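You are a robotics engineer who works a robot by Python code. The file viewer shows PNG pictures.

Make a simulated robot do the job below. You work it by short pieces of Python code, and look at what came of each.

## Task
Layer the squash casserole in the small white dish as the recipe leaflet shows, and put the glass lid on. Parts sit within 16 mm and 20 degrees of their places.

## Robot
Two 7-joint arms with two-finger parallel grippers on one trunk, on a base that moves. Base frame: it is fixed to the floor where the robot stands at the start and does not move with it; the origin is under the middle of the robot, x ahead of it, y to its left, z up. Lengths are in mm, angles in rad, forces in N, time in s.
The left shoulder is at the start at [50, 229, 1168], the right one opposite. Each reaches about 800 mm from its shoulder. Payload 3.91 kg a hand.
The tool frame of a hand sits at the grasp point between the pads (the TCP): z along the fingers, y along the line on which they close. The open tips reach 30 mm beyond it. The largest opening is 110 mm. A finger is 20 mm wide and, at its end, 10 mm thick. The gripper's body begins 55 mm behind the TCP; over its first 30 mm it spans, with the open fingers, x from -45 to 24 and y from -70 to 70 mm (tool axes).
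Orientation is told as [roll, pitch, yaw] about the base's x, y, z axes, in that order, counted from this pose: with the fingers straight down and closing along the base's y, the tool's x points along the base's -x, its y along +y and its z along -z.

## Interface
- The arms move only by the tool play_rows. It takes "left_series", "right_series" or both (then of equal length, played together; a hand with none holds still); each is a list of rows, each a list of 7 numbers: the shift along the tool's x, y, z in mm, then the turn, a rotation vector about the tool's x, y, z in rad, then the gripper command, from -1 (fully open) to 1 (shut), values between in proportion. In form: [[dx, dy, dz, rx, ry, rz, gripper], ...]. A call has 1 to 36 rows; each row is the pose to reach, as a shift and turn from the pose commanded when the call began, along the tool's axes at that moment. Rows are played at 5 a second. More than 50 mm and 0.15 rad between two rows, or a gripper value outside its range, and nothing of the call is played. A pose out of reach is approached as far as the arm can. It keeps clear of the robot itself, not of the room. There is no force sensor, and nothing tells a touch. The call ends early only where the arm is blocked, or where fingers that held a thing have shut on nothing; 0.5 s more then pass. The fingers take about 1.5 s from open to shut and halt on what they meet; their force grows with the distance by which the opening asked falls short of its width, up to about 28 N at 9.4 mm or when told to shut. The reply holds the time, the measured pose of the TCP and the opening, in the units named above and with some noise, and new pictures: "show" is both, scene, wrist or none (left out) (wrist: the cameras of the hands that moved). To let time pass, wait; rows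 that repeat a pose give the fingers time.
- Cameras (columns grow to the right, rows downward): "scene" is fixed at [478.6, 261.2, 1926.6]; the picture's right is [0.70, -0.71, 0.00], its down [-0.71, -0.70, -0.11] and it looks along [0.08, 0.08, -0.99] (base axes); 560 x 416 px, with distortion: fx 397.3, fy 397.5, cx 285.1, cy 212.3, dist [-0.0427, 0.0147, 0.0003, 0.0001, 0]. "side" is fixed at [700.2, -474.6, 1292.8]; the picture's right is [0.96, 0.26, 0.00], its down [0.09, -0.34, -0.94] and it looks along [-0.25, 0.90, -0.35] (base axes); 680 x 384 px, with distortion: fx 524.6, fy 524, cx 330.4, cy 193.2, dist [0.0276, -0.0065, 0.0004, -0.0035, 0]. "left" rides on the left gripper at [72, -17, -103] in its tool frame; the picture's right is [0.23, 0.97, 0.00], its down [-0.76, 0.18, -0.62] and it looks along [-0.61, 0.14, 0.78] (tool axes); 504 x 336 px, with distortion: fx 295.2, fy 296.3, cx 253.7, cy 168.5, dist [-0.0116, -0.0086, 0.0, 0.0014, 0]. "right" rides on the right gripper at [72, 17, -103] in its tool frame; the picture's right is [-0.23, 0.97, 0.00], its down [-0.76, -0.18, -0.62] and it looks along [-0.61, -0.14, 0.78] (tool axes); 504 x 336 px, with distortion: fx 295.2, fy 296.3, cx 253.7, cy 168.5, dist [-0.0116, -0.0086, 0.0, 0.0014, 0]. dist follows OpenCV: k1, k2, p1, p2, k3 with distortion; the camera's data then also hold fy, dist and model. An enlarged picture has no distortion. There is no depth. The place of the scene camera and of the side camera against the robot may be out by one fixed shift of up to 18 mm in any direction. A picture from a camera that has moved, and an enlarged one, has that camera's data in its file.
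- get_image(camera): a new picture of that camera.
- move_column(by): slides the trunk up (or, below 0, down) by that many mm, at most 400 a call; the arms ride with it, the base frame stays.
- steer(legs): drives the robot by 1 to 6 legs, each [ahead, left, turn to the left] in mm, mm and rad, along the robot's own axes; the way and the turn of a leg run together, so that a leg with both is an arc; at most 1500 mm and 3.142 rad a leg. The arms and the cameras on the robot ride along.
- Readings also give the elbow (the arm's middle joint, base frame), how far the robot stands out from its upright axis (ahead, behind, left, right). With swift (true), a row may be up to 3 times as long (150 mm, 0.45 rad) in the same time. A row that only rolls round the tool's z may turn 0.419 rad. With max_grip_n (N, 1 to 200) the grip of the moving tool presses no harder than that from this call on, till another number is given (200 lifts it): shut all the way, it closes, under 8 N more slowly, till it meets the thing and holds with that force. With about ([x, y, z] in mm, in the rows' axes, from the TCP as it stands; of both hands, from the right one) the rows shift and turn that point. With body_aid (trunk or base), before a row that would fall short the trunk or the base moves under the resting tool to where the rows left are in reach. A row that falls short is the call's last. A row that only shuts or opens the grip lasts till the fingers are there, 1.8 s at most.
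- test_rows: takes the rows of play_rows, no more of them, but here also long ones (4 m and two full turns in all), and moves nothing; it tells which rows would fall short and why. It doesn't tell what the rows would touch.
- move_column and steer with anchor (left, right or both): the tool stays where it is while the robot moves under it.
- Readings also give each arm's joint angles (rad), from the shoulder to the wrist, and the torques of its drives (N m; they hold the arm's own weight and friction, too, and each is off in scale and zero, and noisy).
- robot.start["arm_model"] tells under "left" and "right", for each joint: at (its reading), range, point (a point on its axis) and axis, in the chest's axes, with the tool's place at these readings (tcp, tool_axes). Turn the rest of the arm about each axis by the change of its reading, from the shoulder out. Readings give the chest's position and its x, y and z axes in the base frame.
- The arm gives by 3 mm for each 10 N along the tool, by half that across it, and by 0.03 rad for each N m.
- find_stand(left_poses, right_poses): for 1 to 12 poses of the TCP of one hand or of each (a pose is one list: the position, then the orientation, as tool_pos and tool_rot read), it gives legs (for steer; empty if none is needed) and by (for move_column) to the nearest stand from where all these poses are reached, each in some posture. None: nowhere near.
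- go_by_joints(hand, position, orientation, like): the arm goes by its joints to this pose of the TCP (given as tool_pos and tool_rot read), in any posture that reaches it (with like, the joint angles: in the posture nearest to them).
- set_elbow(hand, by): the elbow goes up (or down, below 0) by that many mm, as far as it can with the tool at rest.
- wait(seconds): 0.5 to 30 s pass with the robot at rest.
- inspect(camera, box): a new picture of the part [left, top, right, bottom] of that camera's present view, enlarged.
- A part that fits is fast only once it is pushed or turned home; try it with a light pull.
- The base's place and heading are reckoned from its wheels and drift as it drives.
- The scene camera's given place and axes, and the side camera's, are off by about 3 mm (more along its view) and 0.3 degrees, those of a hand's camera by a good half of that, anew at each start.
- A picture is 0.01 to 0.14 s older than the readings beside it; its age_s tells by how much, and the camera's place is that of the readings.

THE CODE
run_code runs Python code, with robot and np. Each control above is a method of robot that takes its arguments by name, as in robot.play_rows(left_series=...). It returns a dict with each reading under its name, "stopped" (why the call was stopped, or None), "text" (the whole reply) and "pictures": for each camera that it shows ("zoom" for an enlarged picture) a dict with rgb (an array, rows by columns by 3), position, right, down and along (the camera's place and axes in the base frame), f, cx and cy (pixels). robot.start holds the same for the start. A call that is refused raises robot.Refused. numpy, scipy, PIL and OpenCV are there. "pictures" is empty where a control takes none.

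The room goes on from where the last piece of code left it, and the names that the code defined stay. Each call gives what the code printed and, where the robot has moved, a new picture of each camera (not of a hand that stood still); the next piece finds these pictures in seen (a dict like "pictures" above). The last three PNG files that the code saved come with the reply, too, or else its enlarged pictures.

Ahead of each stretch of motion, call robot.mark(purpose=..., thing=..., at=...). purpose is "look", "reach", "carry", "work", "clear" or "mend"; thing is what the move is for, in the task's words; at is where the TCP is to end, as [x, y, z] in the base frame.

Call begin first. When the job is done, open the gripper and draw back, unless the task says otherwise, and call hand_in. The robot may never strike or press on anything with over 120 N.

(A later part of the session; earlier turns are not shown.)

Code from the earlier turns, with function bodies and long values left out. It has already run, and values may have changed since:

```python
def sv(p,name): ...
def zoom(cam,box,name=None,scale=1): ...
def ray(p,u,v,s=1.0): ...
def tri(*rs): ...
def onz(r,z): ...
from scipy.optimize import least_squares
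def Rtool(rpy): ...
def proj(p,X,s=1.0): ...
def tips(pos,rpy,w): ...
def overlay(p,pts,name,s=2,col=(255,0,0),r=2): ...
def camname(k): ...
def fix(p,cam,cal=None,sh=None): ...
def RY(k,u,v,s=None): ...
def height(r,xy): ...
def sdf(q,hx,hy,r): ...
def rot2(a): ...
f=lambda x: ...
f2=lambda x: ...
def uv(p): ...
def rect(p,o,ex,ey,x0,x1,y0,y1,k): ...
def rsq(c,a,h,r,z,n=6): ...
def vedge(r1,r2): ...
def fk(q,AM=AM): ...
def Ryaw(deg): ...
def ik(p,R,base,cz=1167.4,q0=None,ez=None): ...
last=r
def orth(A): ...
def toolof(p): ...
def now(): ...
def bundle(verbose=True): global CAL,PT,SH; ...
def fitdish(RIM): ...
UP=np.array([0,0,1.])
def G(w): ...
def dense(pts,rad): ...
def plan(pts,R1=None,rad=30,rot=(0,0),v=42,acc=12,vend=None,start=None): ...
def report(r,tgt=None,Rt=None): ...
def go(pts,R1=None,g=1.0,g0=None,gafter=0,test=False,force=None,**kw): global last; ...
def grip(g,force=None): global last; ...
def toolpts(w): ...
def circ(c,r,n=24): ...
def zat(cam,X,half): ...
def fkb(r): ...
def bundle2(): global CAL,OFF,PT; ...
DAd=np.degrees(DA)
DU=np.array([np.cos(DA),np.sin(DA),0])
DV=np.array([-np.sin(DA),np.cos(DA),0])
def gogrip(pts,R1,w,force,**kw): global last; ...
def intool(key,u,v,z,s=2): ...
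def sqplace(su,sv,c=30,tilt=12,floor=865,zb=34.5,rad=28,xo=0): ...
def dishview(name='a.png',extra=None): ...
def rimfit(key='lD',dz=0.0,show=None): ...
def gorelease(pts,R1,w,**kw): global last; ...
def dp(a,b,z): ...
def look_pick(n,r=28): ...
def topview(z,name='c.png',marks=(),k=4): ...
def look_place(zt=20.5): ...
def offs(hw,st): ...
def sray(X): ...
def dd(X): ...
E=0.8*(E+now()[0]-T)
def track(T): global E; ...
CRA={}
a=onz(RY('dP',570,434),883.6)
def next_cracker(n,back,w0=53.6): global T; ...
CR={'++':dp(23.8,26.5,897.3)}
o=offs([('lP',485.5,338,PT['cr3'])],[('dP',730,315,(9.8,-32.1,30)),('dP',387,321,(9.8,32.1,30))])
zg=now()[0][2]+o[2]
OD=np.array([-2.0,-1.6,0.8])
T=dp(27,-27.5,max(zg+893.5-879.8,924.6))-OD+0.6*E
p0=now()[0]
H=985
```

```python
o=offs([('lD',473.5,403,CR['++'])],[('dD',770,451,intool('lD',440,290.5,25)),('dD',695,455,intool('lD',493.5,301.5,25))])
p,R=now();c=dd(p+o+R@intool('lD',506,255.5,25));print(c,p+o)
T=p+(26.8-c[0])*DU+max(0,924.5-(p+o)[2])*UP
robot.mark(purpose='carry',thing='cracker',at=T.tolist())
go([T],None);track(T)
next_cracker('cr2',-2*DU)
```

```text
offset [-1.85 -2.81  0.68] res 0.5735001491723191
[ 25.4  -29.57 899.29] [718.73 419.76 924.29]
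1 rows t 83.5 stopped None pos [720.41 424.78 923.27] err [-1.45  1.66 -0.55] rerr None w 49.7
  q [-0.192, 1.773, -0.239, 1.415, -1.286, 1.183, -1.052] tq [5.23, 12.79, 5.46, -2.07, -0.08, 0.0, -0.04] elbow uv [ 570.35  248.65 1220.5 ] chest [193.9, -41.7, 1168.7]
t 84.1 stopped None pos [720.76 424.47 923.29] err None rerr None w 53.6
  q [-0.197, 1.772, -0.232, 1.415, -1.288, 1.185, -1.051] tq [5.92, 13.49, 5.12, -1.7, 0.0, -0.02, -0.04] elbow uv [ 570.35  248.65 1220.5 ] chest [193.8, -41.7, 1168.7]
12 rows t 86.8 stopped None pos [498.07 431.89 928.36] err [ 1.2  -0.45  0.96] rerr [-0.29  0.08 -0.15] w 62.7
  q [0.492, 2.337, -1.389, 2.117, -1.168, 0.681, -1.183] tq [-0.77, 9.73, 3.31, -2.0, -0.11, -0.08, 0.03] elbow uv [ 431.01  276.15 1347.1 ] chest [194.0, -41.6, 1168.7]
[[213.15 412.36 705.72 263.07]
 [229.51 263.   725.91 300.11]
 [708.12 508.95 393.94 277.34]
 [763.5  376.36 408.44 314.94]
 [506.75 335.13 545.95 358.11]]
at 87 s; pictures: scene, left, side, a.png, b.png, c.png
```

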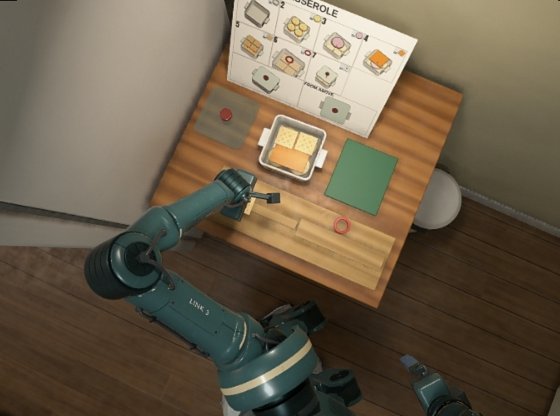

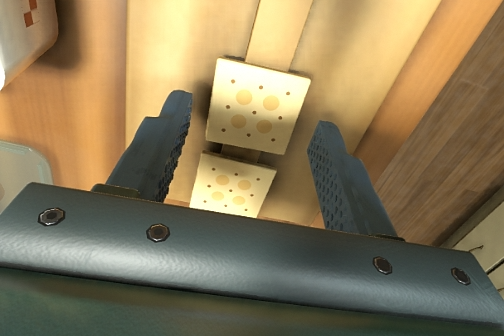

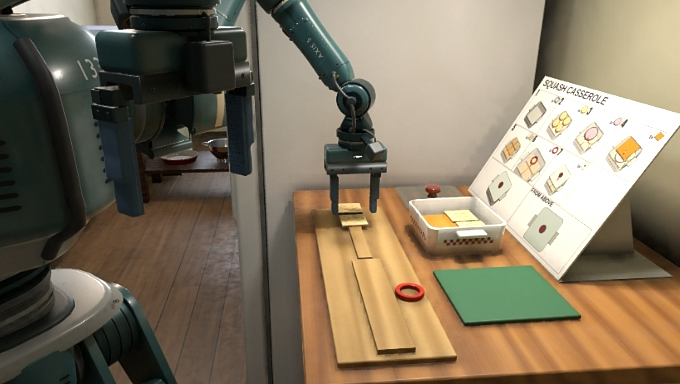

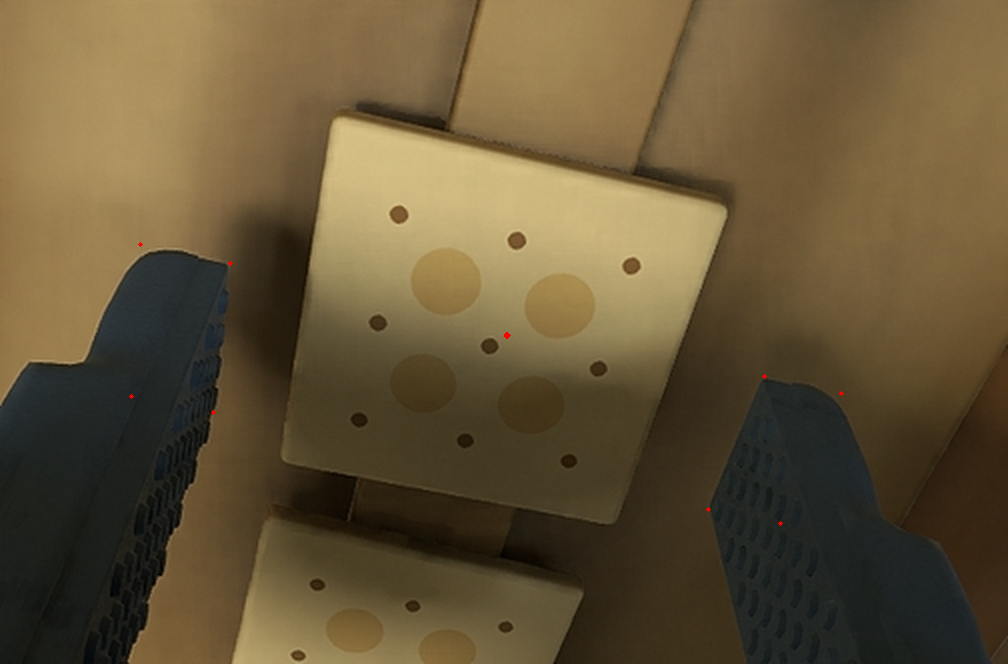

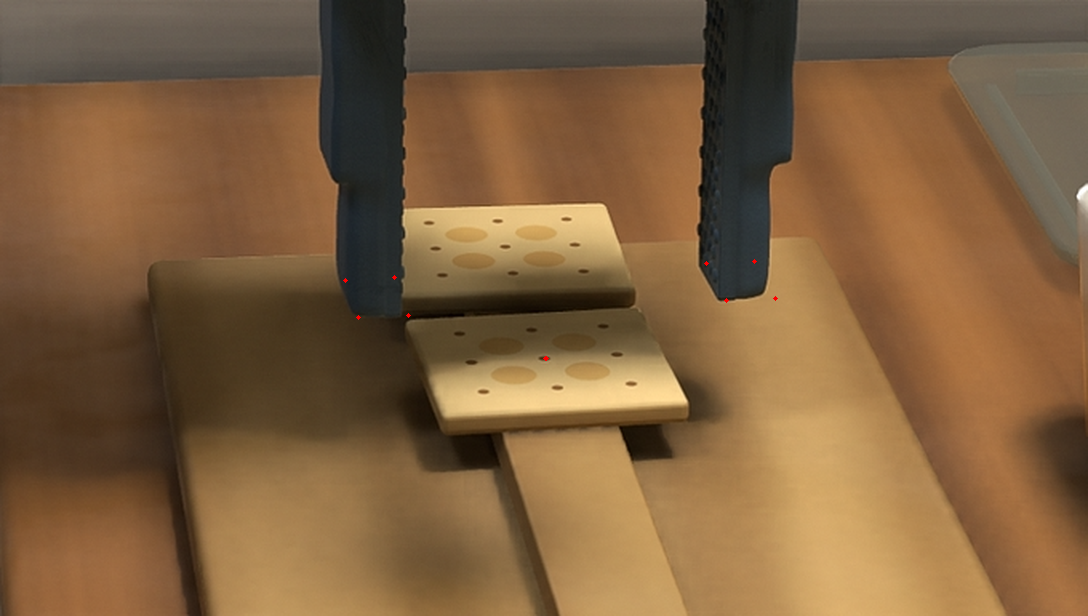

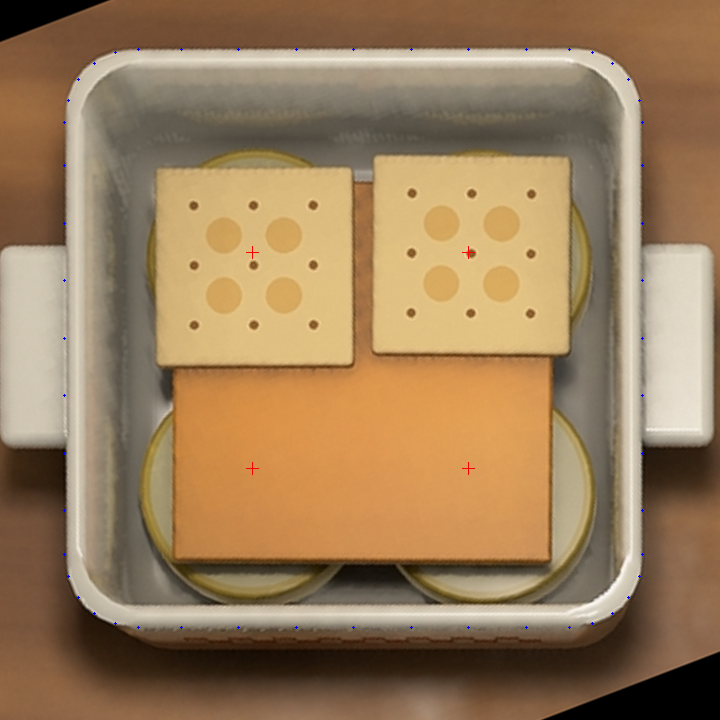

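```python
CR['+-']=dp(26.7,-27.8,897.3)
o=offs([('lP',490,346,PT['cr2'])],[('dP',720,300,(9.8,-32.1,30)),('dP',402,316,(9.8,32.1,30))])
assert np.linalg.norm(o)<5
T=np.array([*PT['cr2'][:2],909.4])-o+0.6*E
robot.mark(purpose='reach',thing='cracker',at=T.tolist())
gogrip([T],Ryaw(CRA['cr2']+90),64,6);track(T)
zg=now()[0][2]+o[2];print(zg,E)
assert 46<last['left_grip_width']<52
OD=np.array([-1.8,-2.2,0.7])
T=dp(-26.5,-28.3,929.0)-OD+0.6*E
p0=now()[0];H=982
robot.mark(purpose='carry',thing='cracker',at=T.tolist())
go([[*p0[:2],H],[*(T+4*DU)[:2],H],T],Ryaw(DAd+90),rad=[(40,45),(30,28)],rot=(30,30),v=40,vend=4);track(T)
look_place(zg-883.8)
```

```text
offset [-0.53 -2.95  0.99] res 0.1005521446623503
4 rows t 89.1 stopped None pos [497.42 430.71 907.79] err [ 1.12 -2.09 -0.69] rerr [0.09 0.12 0.21] w 49.4
  q [0.457, 2.286, -1.414, 2.108, -1.223, 0.616, -1.133] tq [-0.17, 9.87, 3.06, -1.76, -0.03, 0.0, -0.02] elbow uv [ 447.69  274.11 1336.9 ] chest [193.9, -41.6, 1168.7]
908.7816059425279 [ 0.5  -1.39 -0.46]
14 rows t 92.3 stopped None pos [673.96 403.17 928.58] err [0.91 1.88 0.56] rerr [ 0.23  0.06 -0.17] w 49.4
  q [0.105, 1.932, -0.651, 1.679, -1.218, 1.03, -0.965] tq [4.19, 12.22, 5.32, -2.31, -0.03, 0.04, -0.05] elbow uv [ 542.21  255.43 1265.9 ] chest [193.9, -41.6, 1168.7]
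rim n 11 offset (true-now) [-2.09 -2.8  -4.65] rms 0.48949311482110486
centre px [506.34 257.13] [475.59 474.49]
at 92 s; pictures: scene, left, side, a.png, b.png
```

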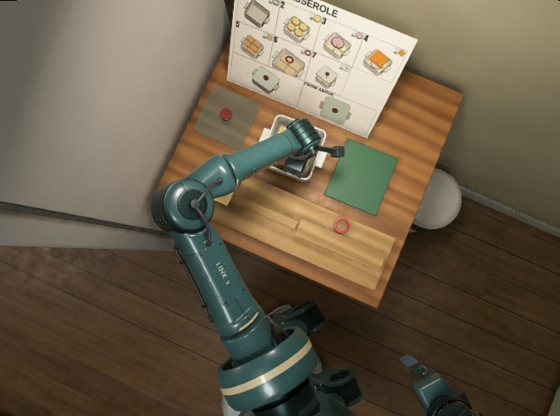

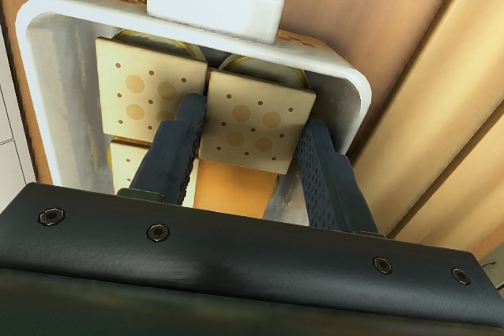

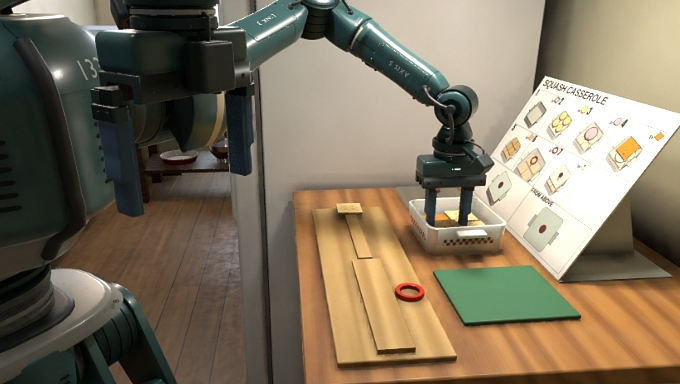

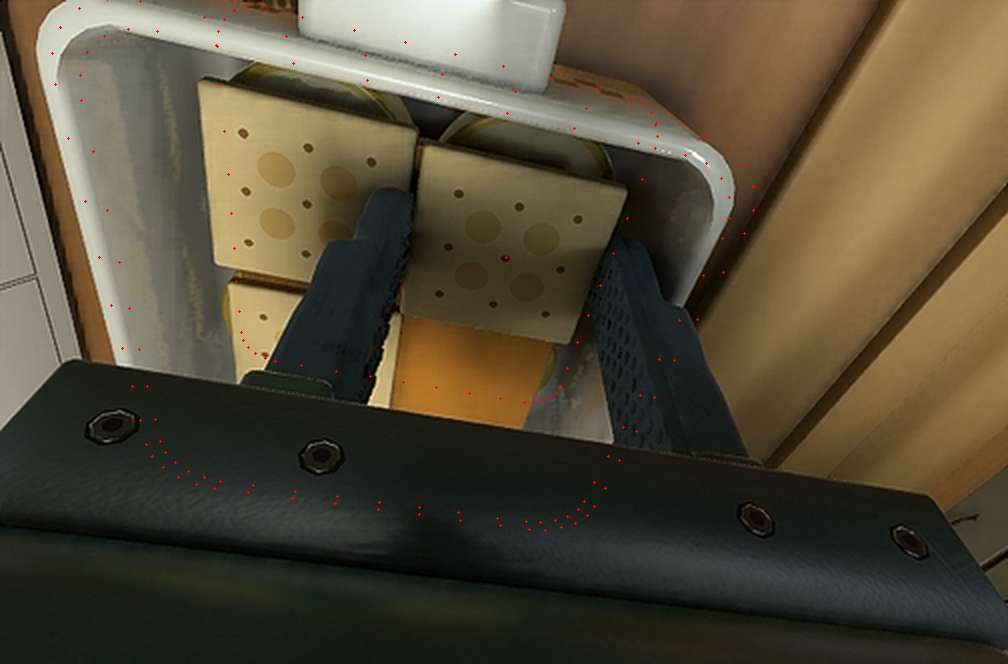

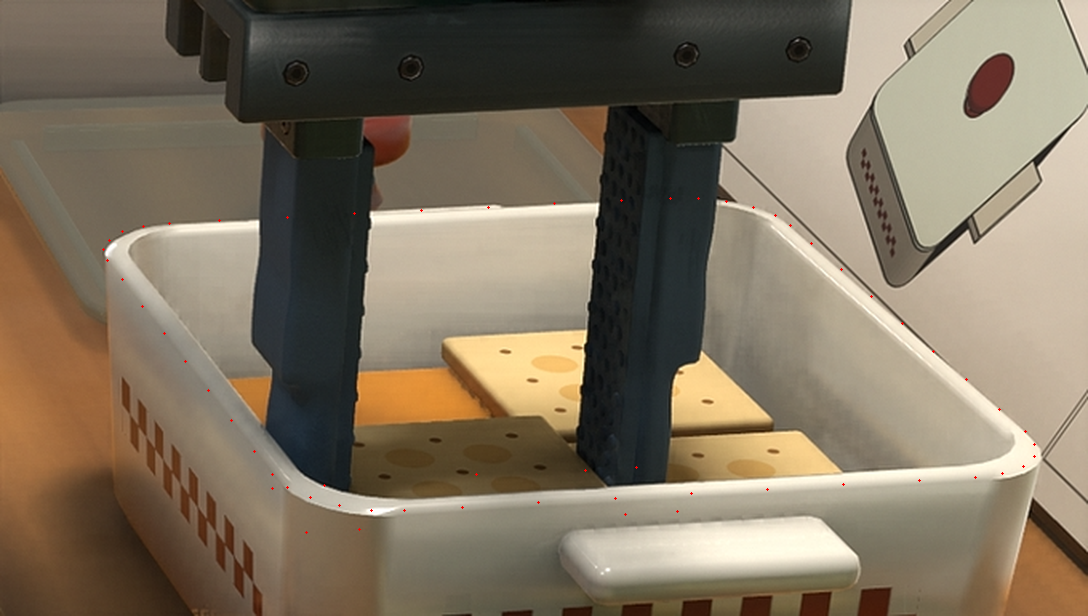

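```python
o=offs([('lD',307,204,CR['+-'])],[('dD',463,472,intool('lD',505.5,258.5,25))])
p,R=now();c=dd(p+o+R@intool('lD',505.5,258.5,25));print(c,p+o)
assert -28.5<c[0]<-25 and c[1]<-25.5
next_cracker('cr1',2*DU)
```

```text
offset [-2.23 -3.16  1.44] res 0.1039890972106563
[-25.62 -27.98 905.03] [671.73 400.02 930.02]
t 92.9 stopped None pos [673.96 403.28 928.59] err None rerr None w 53.7
  q [0.105, 1.932, -0.651, 1.677, -1.218, 1.03, -0.965] tq [4.27, 12.17, 5.1, -2.18, -0.02, -0.02, 0.0] elbow uv [ 542.21  255.43 1265.9 ] chest [193.9, -41.6, 1168.7]
12 rows t 95.7 stopped None pos [473.89 487.71 926.88] err [-1.08 -1.01 -0.52] rerr [ 0.08 -0.15  0.27] w 62.7
  q [0.623, 2.353, -1.553, 1.977, -1.098, 0.726, -1.477] tq [-2.2, 9.4, 3.55, -1.98, -0.08, -0.08, 0.04] elbow uv [ 408.68  292.17 1332.7 ] chest [193.9, -41.6, 1168.7]
[[232.   415.49 695.22 279.31]
 [248.13 268.16 708.67 313.47]
 [720.27 510.77 395.65 288.38]
 [774.9  379.99 403.83 322.86]
 [506.96 337.32 549.29 361.22]]
at 96 s; pictures: scene, left, side, a.png, b.png, c.png
```

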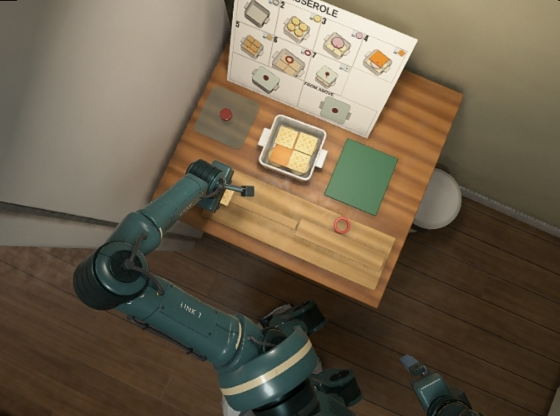

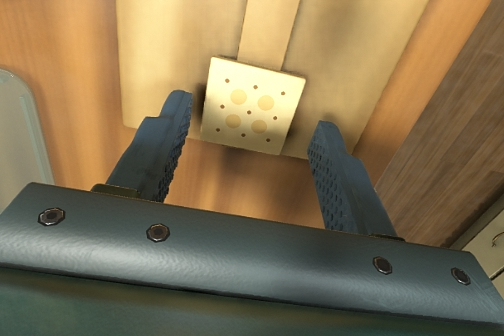

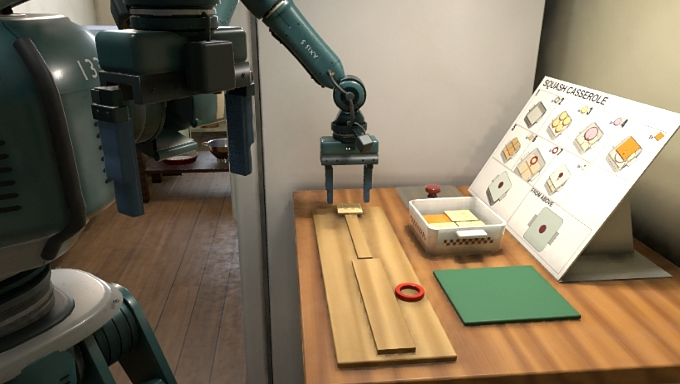

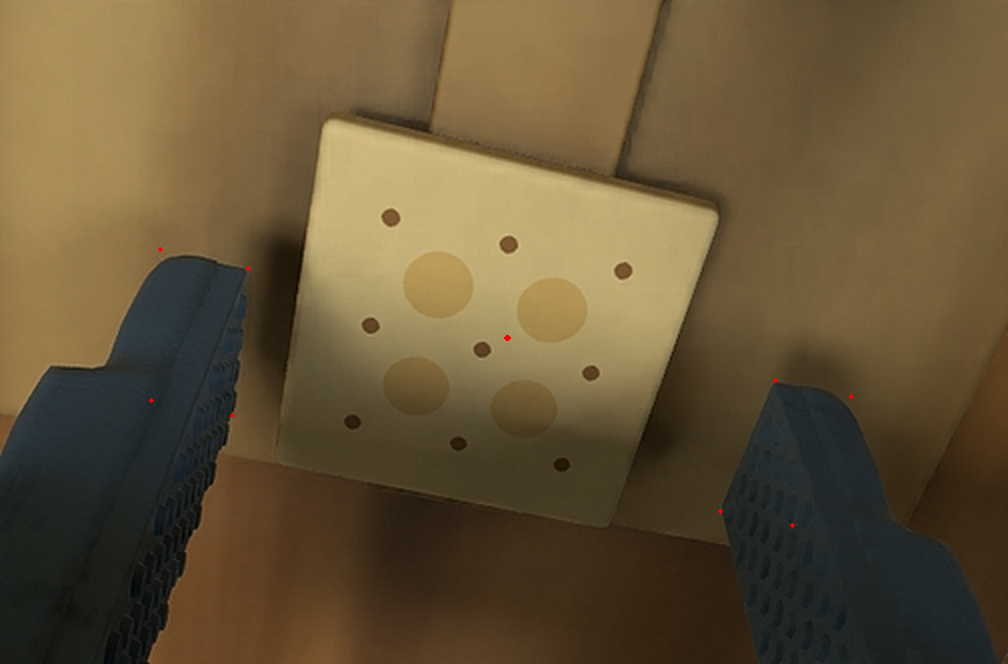

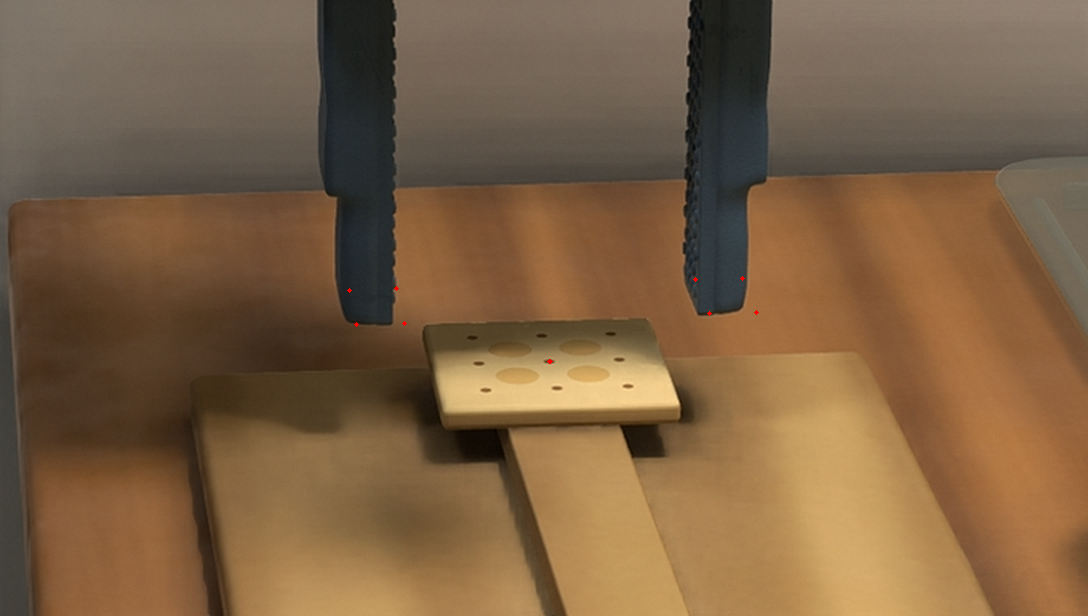

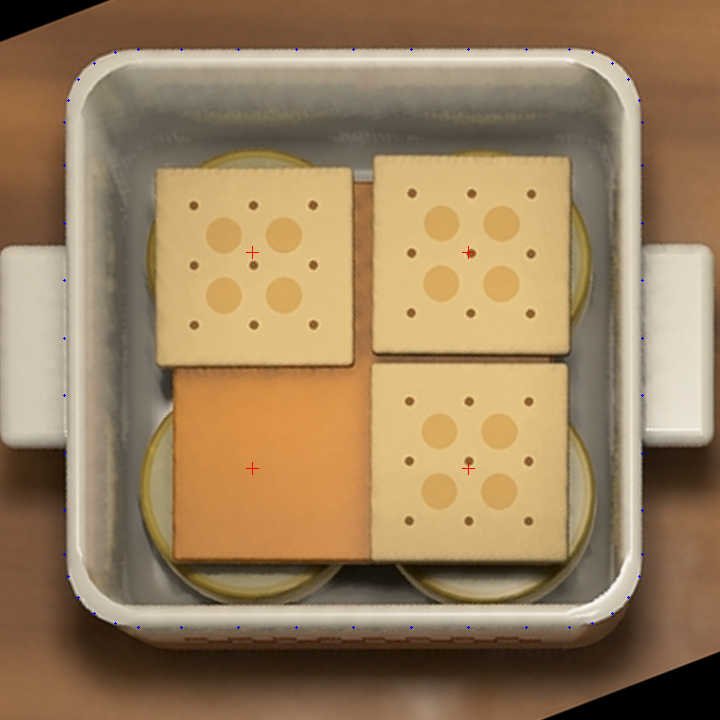

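```python
CR['--']=dp(-25.3,-27.2,897.3)
o=offs([('lP',482,349.5,PT['cr1'])],[('dP',697,315,(9.8,-32.1,30)),('dP',392,324,(9.8,32.1,30))])
assert np.linalg.norm(o)<5.5
T=np.array([*PT['cr1'][:2],909.4])-o+0.6*E
robot.mark(purpose='reach',thing='cracker',at=T.tolist())
gogrip([T],Ryaw(CRA['cr1']+90),64,6);track(T)
zg=now()[0][2]+o[2];print(zg,E)
assert 46<last['left_grip_width']<52
OD=np.array([-2.0,-3.5,1.0])
Tf=dp(-29,26,929.0)-OD;T=Tf+10*UP-3*DV+0.6*E
p0=now()[0];H=982
robot.mark(purpose='carry',thing='cracker',at=Tf.tolist())
go([[*p0[:2],H],[*(T-3*DV+3*DU)[:2],H],T],Ryaw(DAd+180),rad=[(40,45),(30,28)],rot=(12,22),v=40,vend=5);track(T)
look_place(zg-883.8)
```

```text
offset [-1.58 -3.69  0.9 ] res 0.1344110436507404
4 rows t 97.9 stopped None pos [475.02 488.3  909.49] err [-0.75 -1.11  1.2 ] rerr [-0.   -0.16 -0.21] w 49.7
  q [0.616, 2.306, -1.583, 1.958, -1.121, 0.684, -1.47] tq [-1.6, 9.61, 3.42, -2.1, -0.04, -0.02, -0.01] elbow uv [ 420.33  293.46 1322.4 ] chest [193.9, -41.6, 1168.7]
910.3844340764994 [-0.57 -1.29  0.68]
18 rows t 101.8 stopped None pos [650.   450.09 937.4 ] err [ 0.14  1.38 -1.01] rerr [-0.49  0.02 -0.17] w 49.7
  q [-0.199, 2.206, -0.784, 1.628, -0.651, 0.756, 0.157] tq [4.56, 12.23, 2.8, -3.68, -0.09, -0.09, 0.02] elbow uv [ 553.1   198.92 1334.  ] chest [193.9, -41.6, 1168.8]
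rim n 8 offset (true-now) [-2.61 -2.54 10.9 ] rms 0.31271109407432435
centre px [506.37 253.99] [368.31 333.27]
at 102 s; pictures: scene, left, side, a.png, b.png
```

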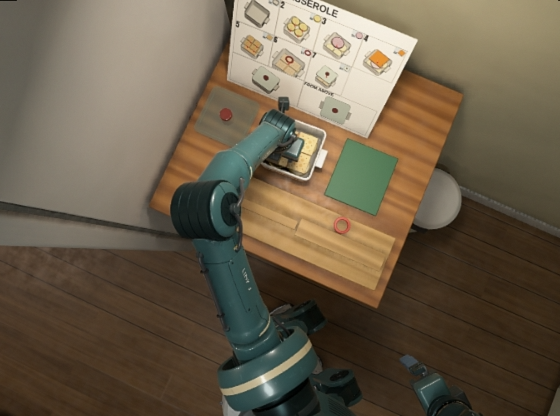

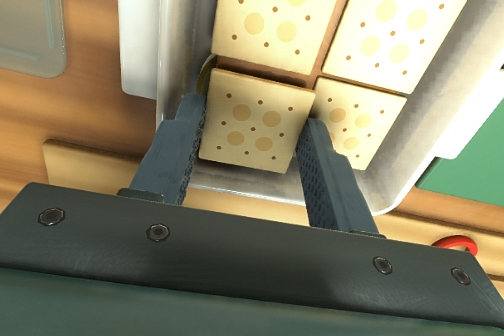

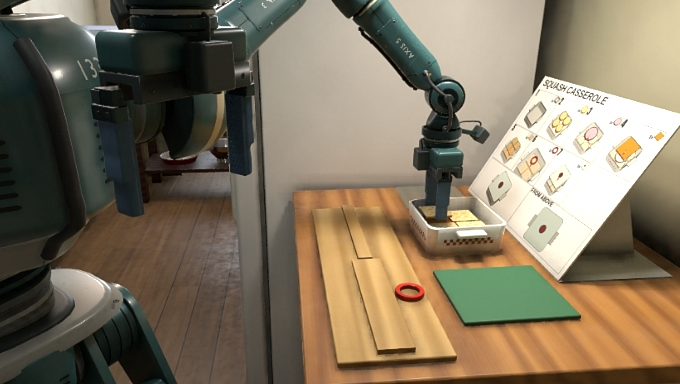

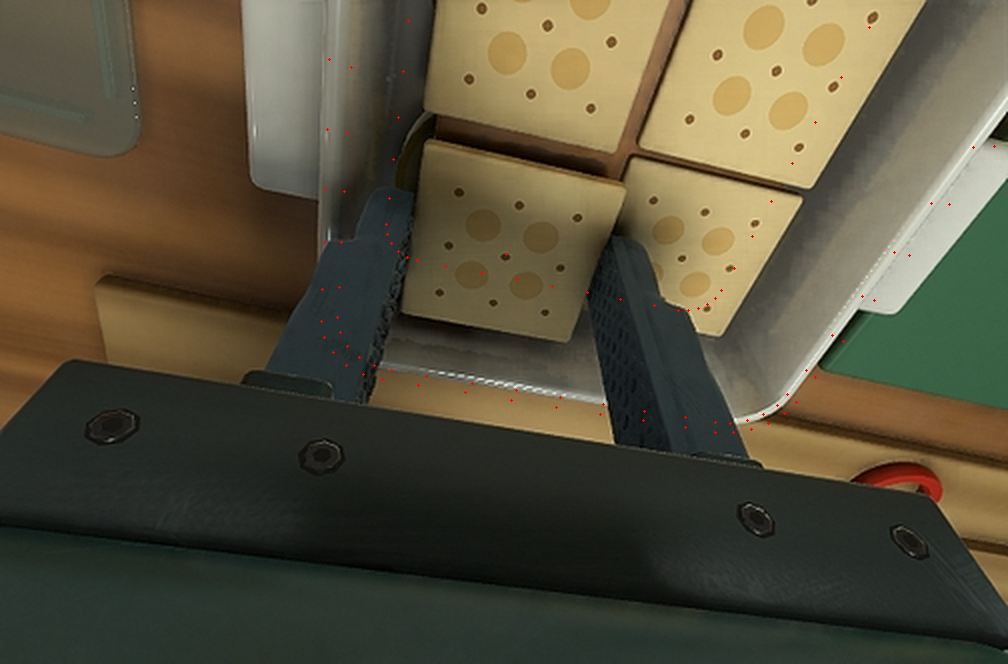

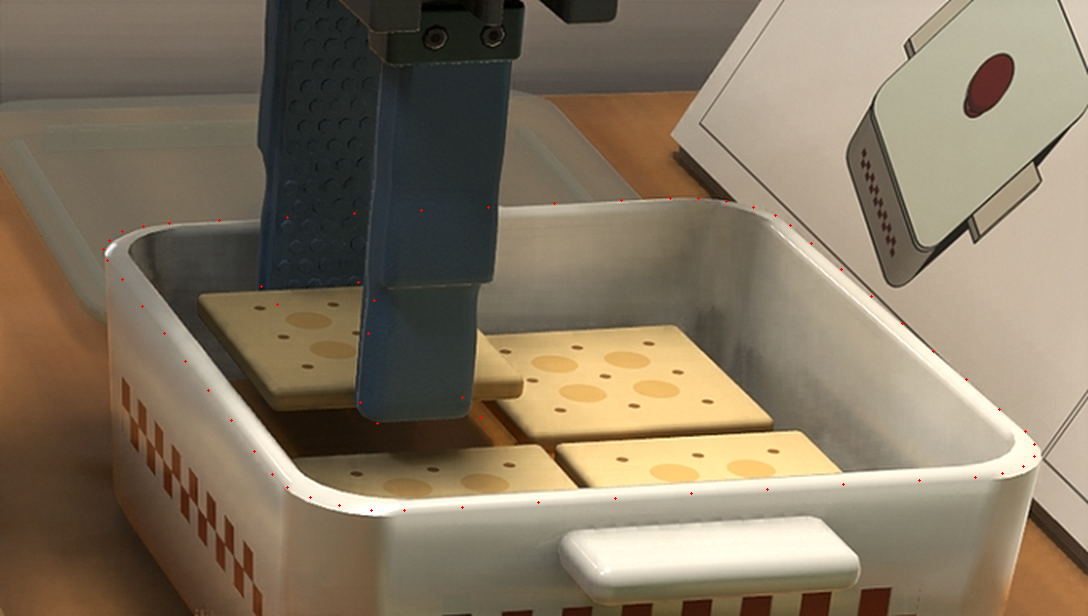

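```python
zt=zg-883.8
o=offs([('lD',547.5,26,CR['++']),('lD',776.5,71,CR['+-']),('lD',682,259,CR['--'])],[('dD',260,308,intool('lD',439.5,293,zt)),('dD',284,337,intool('lD',493,303,zt)),('dD',308,366.5,intool('lD',545,313,zt))])
ct=intool('lD',505,257,zt);p,R=now();print(ct,dd(p+o+R@ct),E)
assert np.linalg.norm(o)<6
Rp=Ryaw(DAd+180);T=dp(-29,26,0)-o-Rp@ct;T[2]=928.9-o[2];T+=0.6*E
robot.mark(purpose='carry',thing='cracker',at=T.tolist())
go([T],Rp,vend=4);track(T)
p,R=now();print(dd(p+o+R@ct),p+o);O203=o.copy()
look_place(zt)
```

```text
offset [-0.84 -1.5   0.5 ] res 0.629292818629676
[-0.98 -0.13 26.58] [-28.16  24.94 911.31] [-0.35  0.07 -0.26]
3 rows t 103.2 stopped None pos [649.62 449.74 928.16] err [ 1.02 -0.8  -0.08] rerr [ 0.31 -0.09  0.49] w 49.7
  q [-0.223, 2.201, -0.778, 1.639, -0.663, 0.721, 0.182] tq [3.8, 10.84, 2.54, -3.21, -0.08, 0.05, -0.05] elbow uv [ 556.43  198.39 1330.5 ] chest [193.8, -41.7, 1168.8]
[-28.46  25.09 902.07] [648.77 448.25 928.66]
rim n 4 offset (true-now) [-2.74 -3.67 -0.24] rms 0.1261733773889583
centre px [506.36 253.96] [363.19 376.94]
at 103 s; pictures: scene, left, side, a.png, b.png
```

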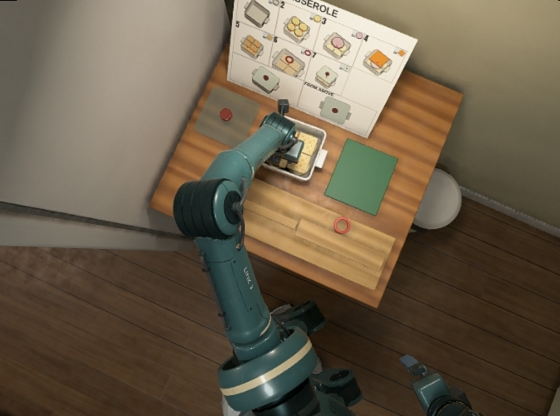

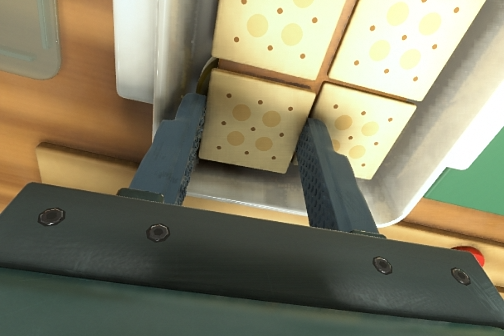

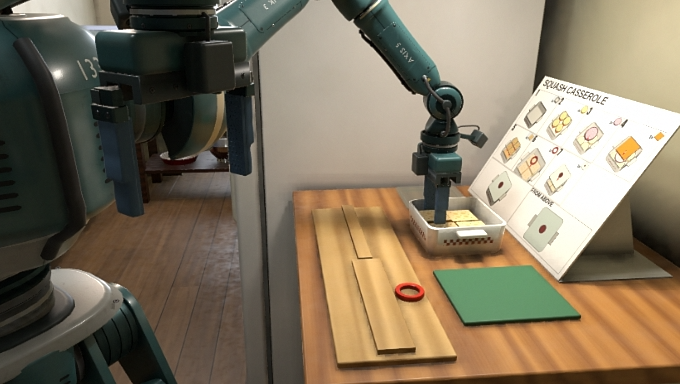

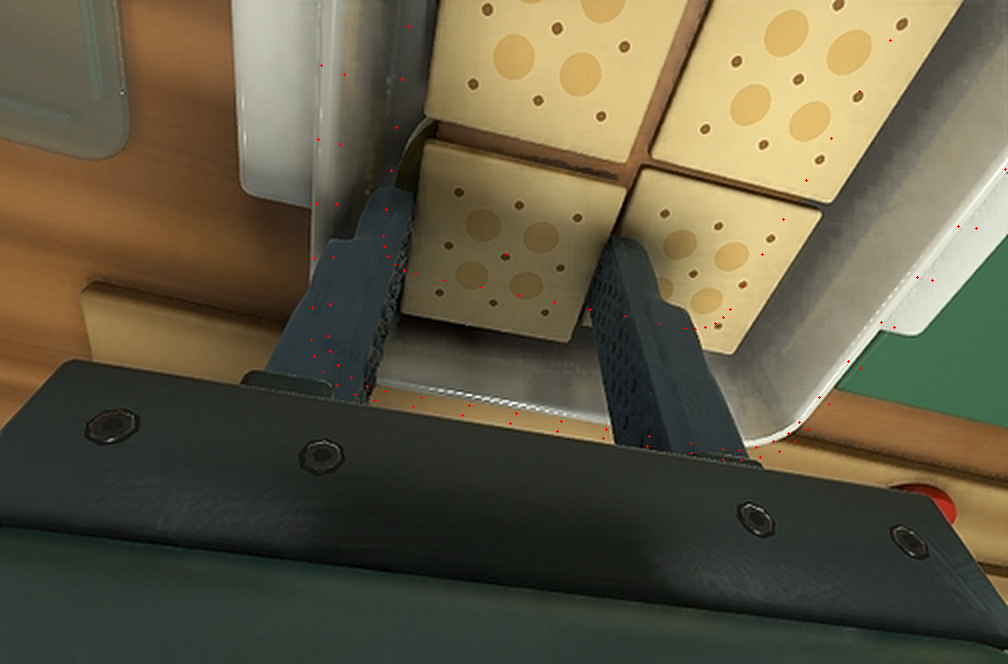

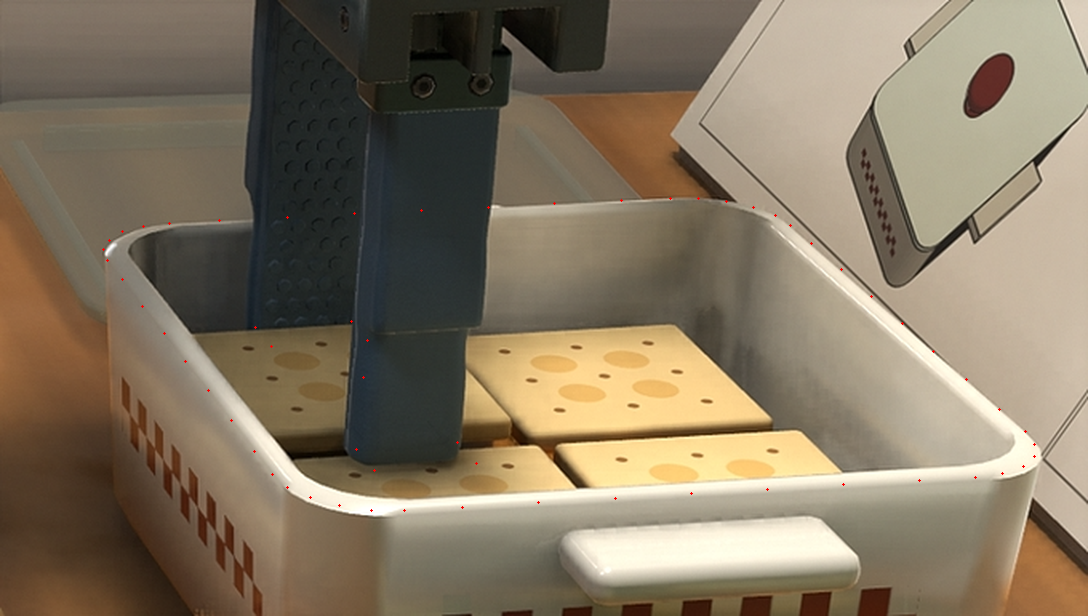

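```python
o=offs([('lD',557,28.5,CR['++']),('lD',798.5,79,CR['+-']),('lD',693,274,CR['--'])],[('dD',248.5,348.5,intool('lD',439.5,293,zt)),('dD',272,378.5,intool('lD',493,303,zt)),('dD',297,409.5,intool('lD',545,313,zt))])
p,R=now();c=dd(p+o+R@ct);print(c)
assert c[1]>24 and c[0]<-27.3
p0=p
robot.mark(purpose='clear',thing='cracker',at=(p0+55*UP).tolist())
grip(G(53.6))
T=np.array([*PT['ring'][:2],902.5])-np.array([-2,-1,1])
robot.mark(purpose='reach',thing='red pepper ring',at=T.tolist())
go([np.array([*p0[:2],984])-2*DV,[*T[:2],980],T+22*UP],Ryaw(201),g=G(58),g0=G(53.6),gafter=40,rad=[(35,40),(70,45)],rot=(40,15),v=44);track(T+22*UP)
look_pick('ring',21.5);topview(897.3,marks=[(27,27),(27,-27),(-27,27),(-27,-27)])
```

```text
offset [-2.13 -1.7   1.07] res 0.5580449377702079
[-29.72  25.42 902.64]
t 103.8 stopped None pos [649.5  449.85 928.1 ] err None rerr None w 53.3
  q [-0.222, 2.199, -0.78, 1.637, -0.663, 0.723, 0.18] tq [4.42, 11.0, 2.51, -2.91, 0.01, -0.04, -0.02] elbow uv [ 554.78  199.67 1329.5 ] chest [193.7, -41.7, 1168.8]
12 rows t 107.2 stopped None pos [634.56 208.14 921.84] err [-1.02  0.94 -1.66] rerr [ 0.1   0.19 -0.14] w 56.3
  q [-0.475, 2.311, -0.143, 2.14, -1.222, 0.674, 1.227] tq [7.4, 7.08, 3.13, -1.63, 0.0, 0.07, -0.05] elbow uv [ 584.99  143.53 1343.6 ] chest [193.9, -41.6, 1169.0]
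[[252.18 396.18 451.85 203.95]
 [270.7  247.83 576.04 198.58]
 [697.37 483.07 537.23 395.65]
 [750.98 349.8  670.18 389.44]
 [507.62 334.43 545.18 375.07]]
at 107 s; pictures: scene, left, side, a.png, b.png, c.png
```

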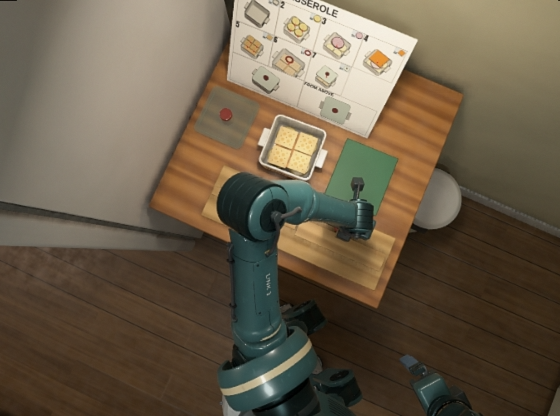

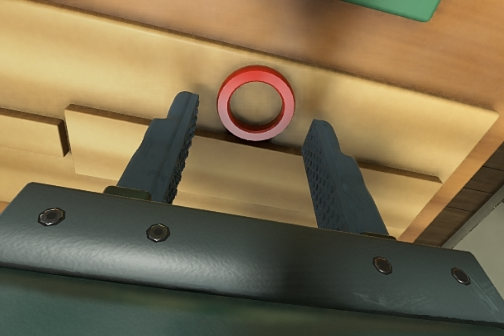

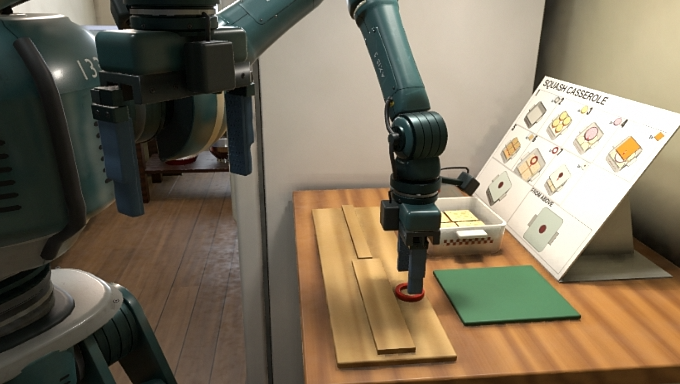

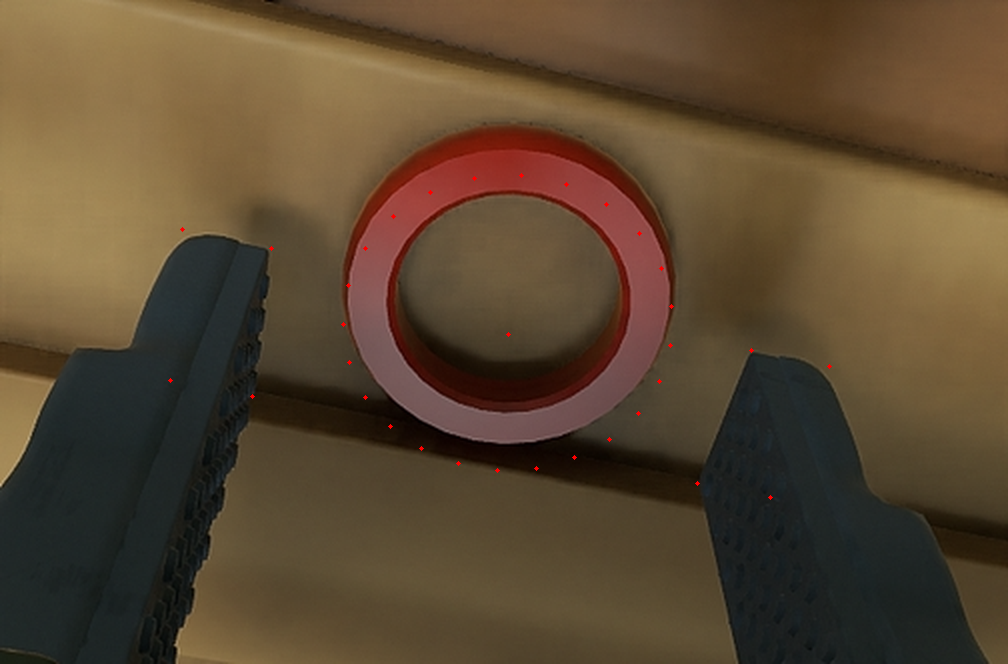

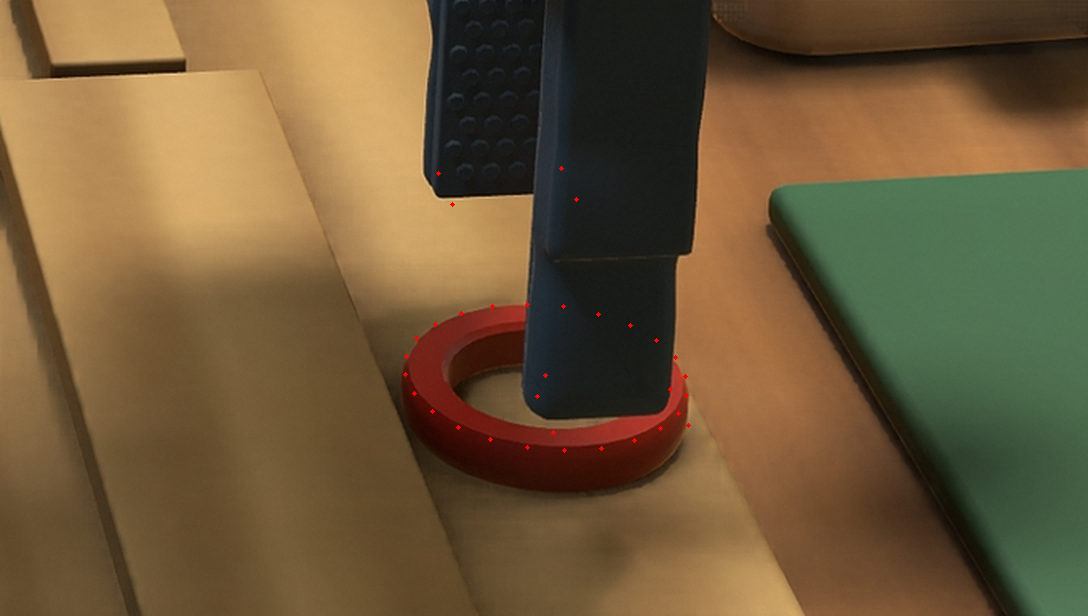

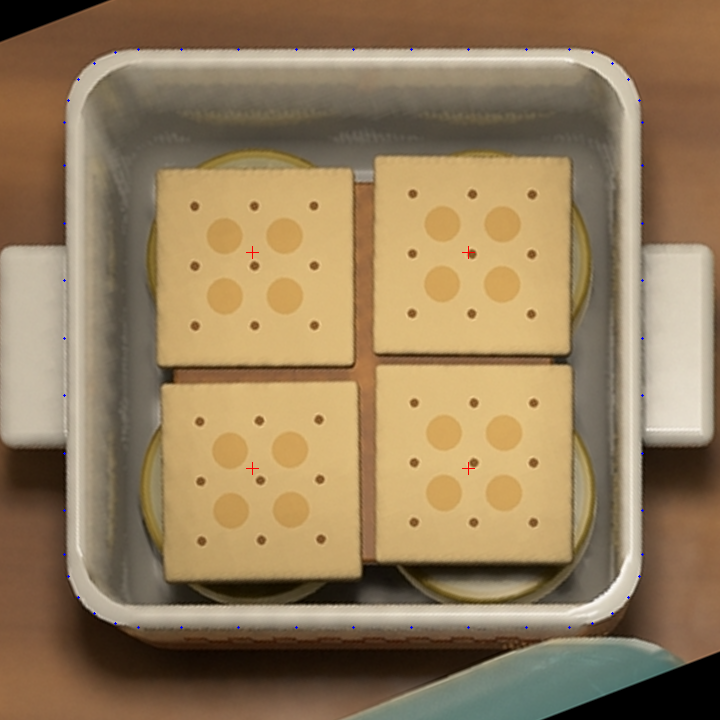

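```python
CR['-+']=dp(-30.1,24.9,897.3);CR['--']=dp(-25.7,-28.4,897.3);CR['++']=dp(23.5,26.4,897.3);CR['+-']=dp(26.5,-28,897.3)
o=offs([('lP',509,308,PT['ring'])],[('dP',438,198,(-9.8,-28.9,30))])
a=onz(RY('dP',565,447),878.6);print('ring bottom',height(RY('dP',563,491),a))
assert np.linalg.norm(o)<5.5
T=np.array([*PT['ring'][:2],902.4])-o+0.6*E
robot.mark(purpose='reach',thing='red pepper ring',at=T.tolist())
gogrip([T],Ryaw(201),58,7);track(T)
zg=now()[0][2]+o[2];print(zg,E)
assert 39<last['left_grip_width']<47
OD=np.array([-2.0,-2.6,1.0])
T=dp(-0.7,-0.7,max(zg+897.6-870.6,929))-OD+0.6*E
p0=now()[0];H=982
robot.mark(purpose='carry',thing='red pepper ring',at=T.tolist())
go([[*p0[:2],H],[*T[:2],H],T],Ryaw(156),rad=[(55,60),(40,28)],rot=(25,22),v=42,vend=4);track(T)
look_place(zg-878.6)
```

```text
offset [-2.36 -1.52  1.63] res 0.16381185551310473
ring bottom [639.26 186.35 871.  ]
4 rows t 109.7 stopped None pos [634.87 207.83 900.99] err [-0.84 -0.05  1.15] rerr [ 0.15  0.28 -0.05] w 41.6
  q [-0.571, 2.313, -0.12, 2.117, -1.269, 0.618, 1.267] tq [7.47, 6.38, 3.16, -1.59, -0.05, -0.01, -0.01] elbow uv [ 597.12  129.95 1330.4 ] chest [193.9, -41.6, 1169.0]
902.6190383436738 [-0.98  0.19 -0.32]
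15 rows t 113.0 stopped None pos [688.   438.79 929.84] err [2.97 0.55 1.42] rerr [-0.3  -0.07  0.09] w 41.8
  q [0.101, 1.888, -0.649, 1.527, -1.178, 1.072, -0.358] tq [4.18, 13.25, 5.21, -2.33, -0.1, -0.11, 0.05] elbow uv [ 544.87  258.16 1254.7 ] chest [193.9, -41.6, 1169.0]
rim n 11 offset (true-now) [-4.88 -2.32  3.84] rms 0.22322637056124117
centre px [506.36 259.06] [563.88 399.41]
at 113 s; pictures: scene, left, side, a.png, b.png
```

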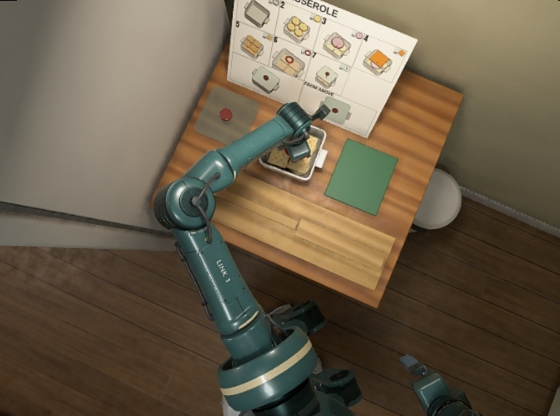

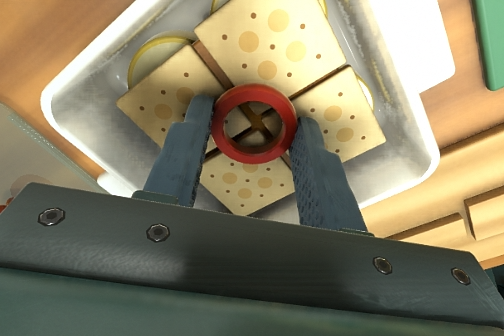

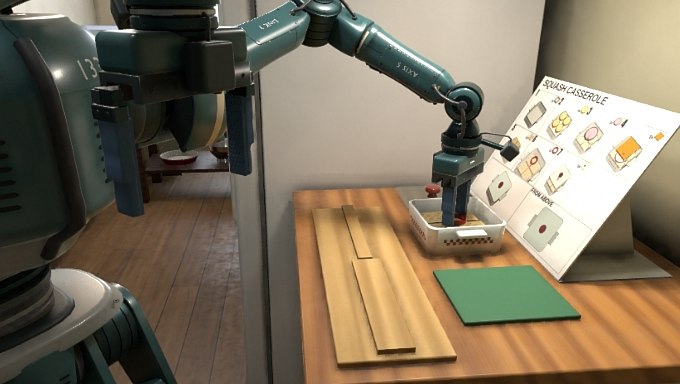

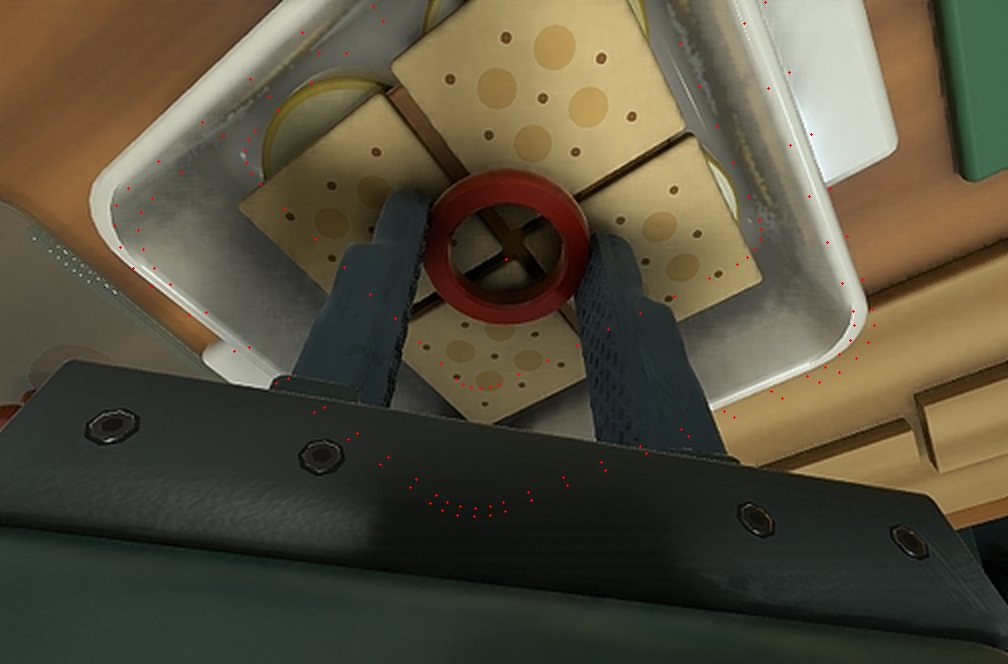

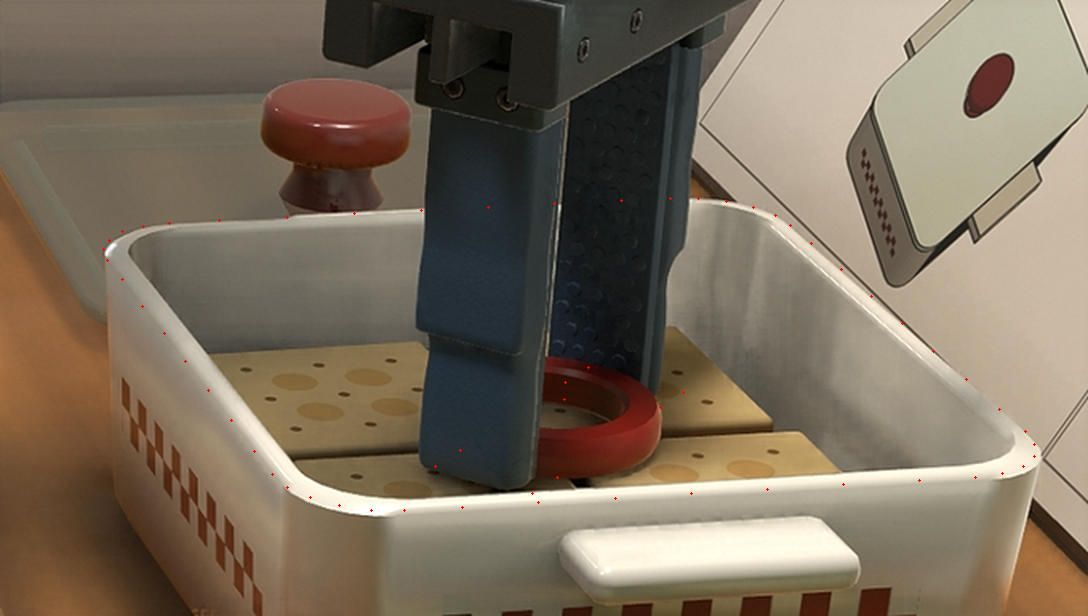

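```python
rs=[RY('s_lid',*x) for x in [(400,86),(560,153),(730,226),(767,275),(730,375),(620,615),(555,677),(480,651),(200,525),(146,470),(180,385),(290,152),(360,75)]]
rs+=[RY('d_dish',*x) for x in [(150,63),(280,59),(480,53),(580,103),(97,78),(150,172)]]
s=least_squares(lambda x:[sdf(rot2(-x[3])@(onz(r,x[2])[:2]-x[:2]),x[4],x[5],x[6]) for r in rs],[630,634,872,0.35,75,75,15]);LID=s.x;LA=np.degrees(LID[3]);print('lid',LID,LA,PT['knob'])
print('ribs',[rot2(-LID[3])@(onz(RY('s_lid',*x),LID[2]-6)[:2]-LID[:2]) for x in[(386,119),(714,263),(731,300),(580,627),(535,643),(204,497),(189,457),(343,133)]])
p0=now()[0]
T=np.array([*PT['knob'][:2],909])-np.array([-2.5,-3.5,1])
args=dict(pts=[[*p0[:2],985],[*T[:2],982],T+30*UP],R1=Ryaw(LA+90),g=G(54),rad=[(35,40),(60,40)],rot=(25,12),v=42)
go(**args,test=True)
```

```text
lid [629.13 630.82 871.04   0.36  71.17  71.61  16.87] 20.653779647031108 [629.13 630.71 893.99]
ribs [array([62.44, 52.61]), array([ 61.37, -52.29]), array([ 53.27, -61.33]), array([-52.3, -61.6]), array([-61.74, -51.78]), array([-61.04,  52.99]), array([-52.07,  61.95]), array([53.58, 62.25])]
12 every row is in reach
at 113 s; pictures: scene, side
```

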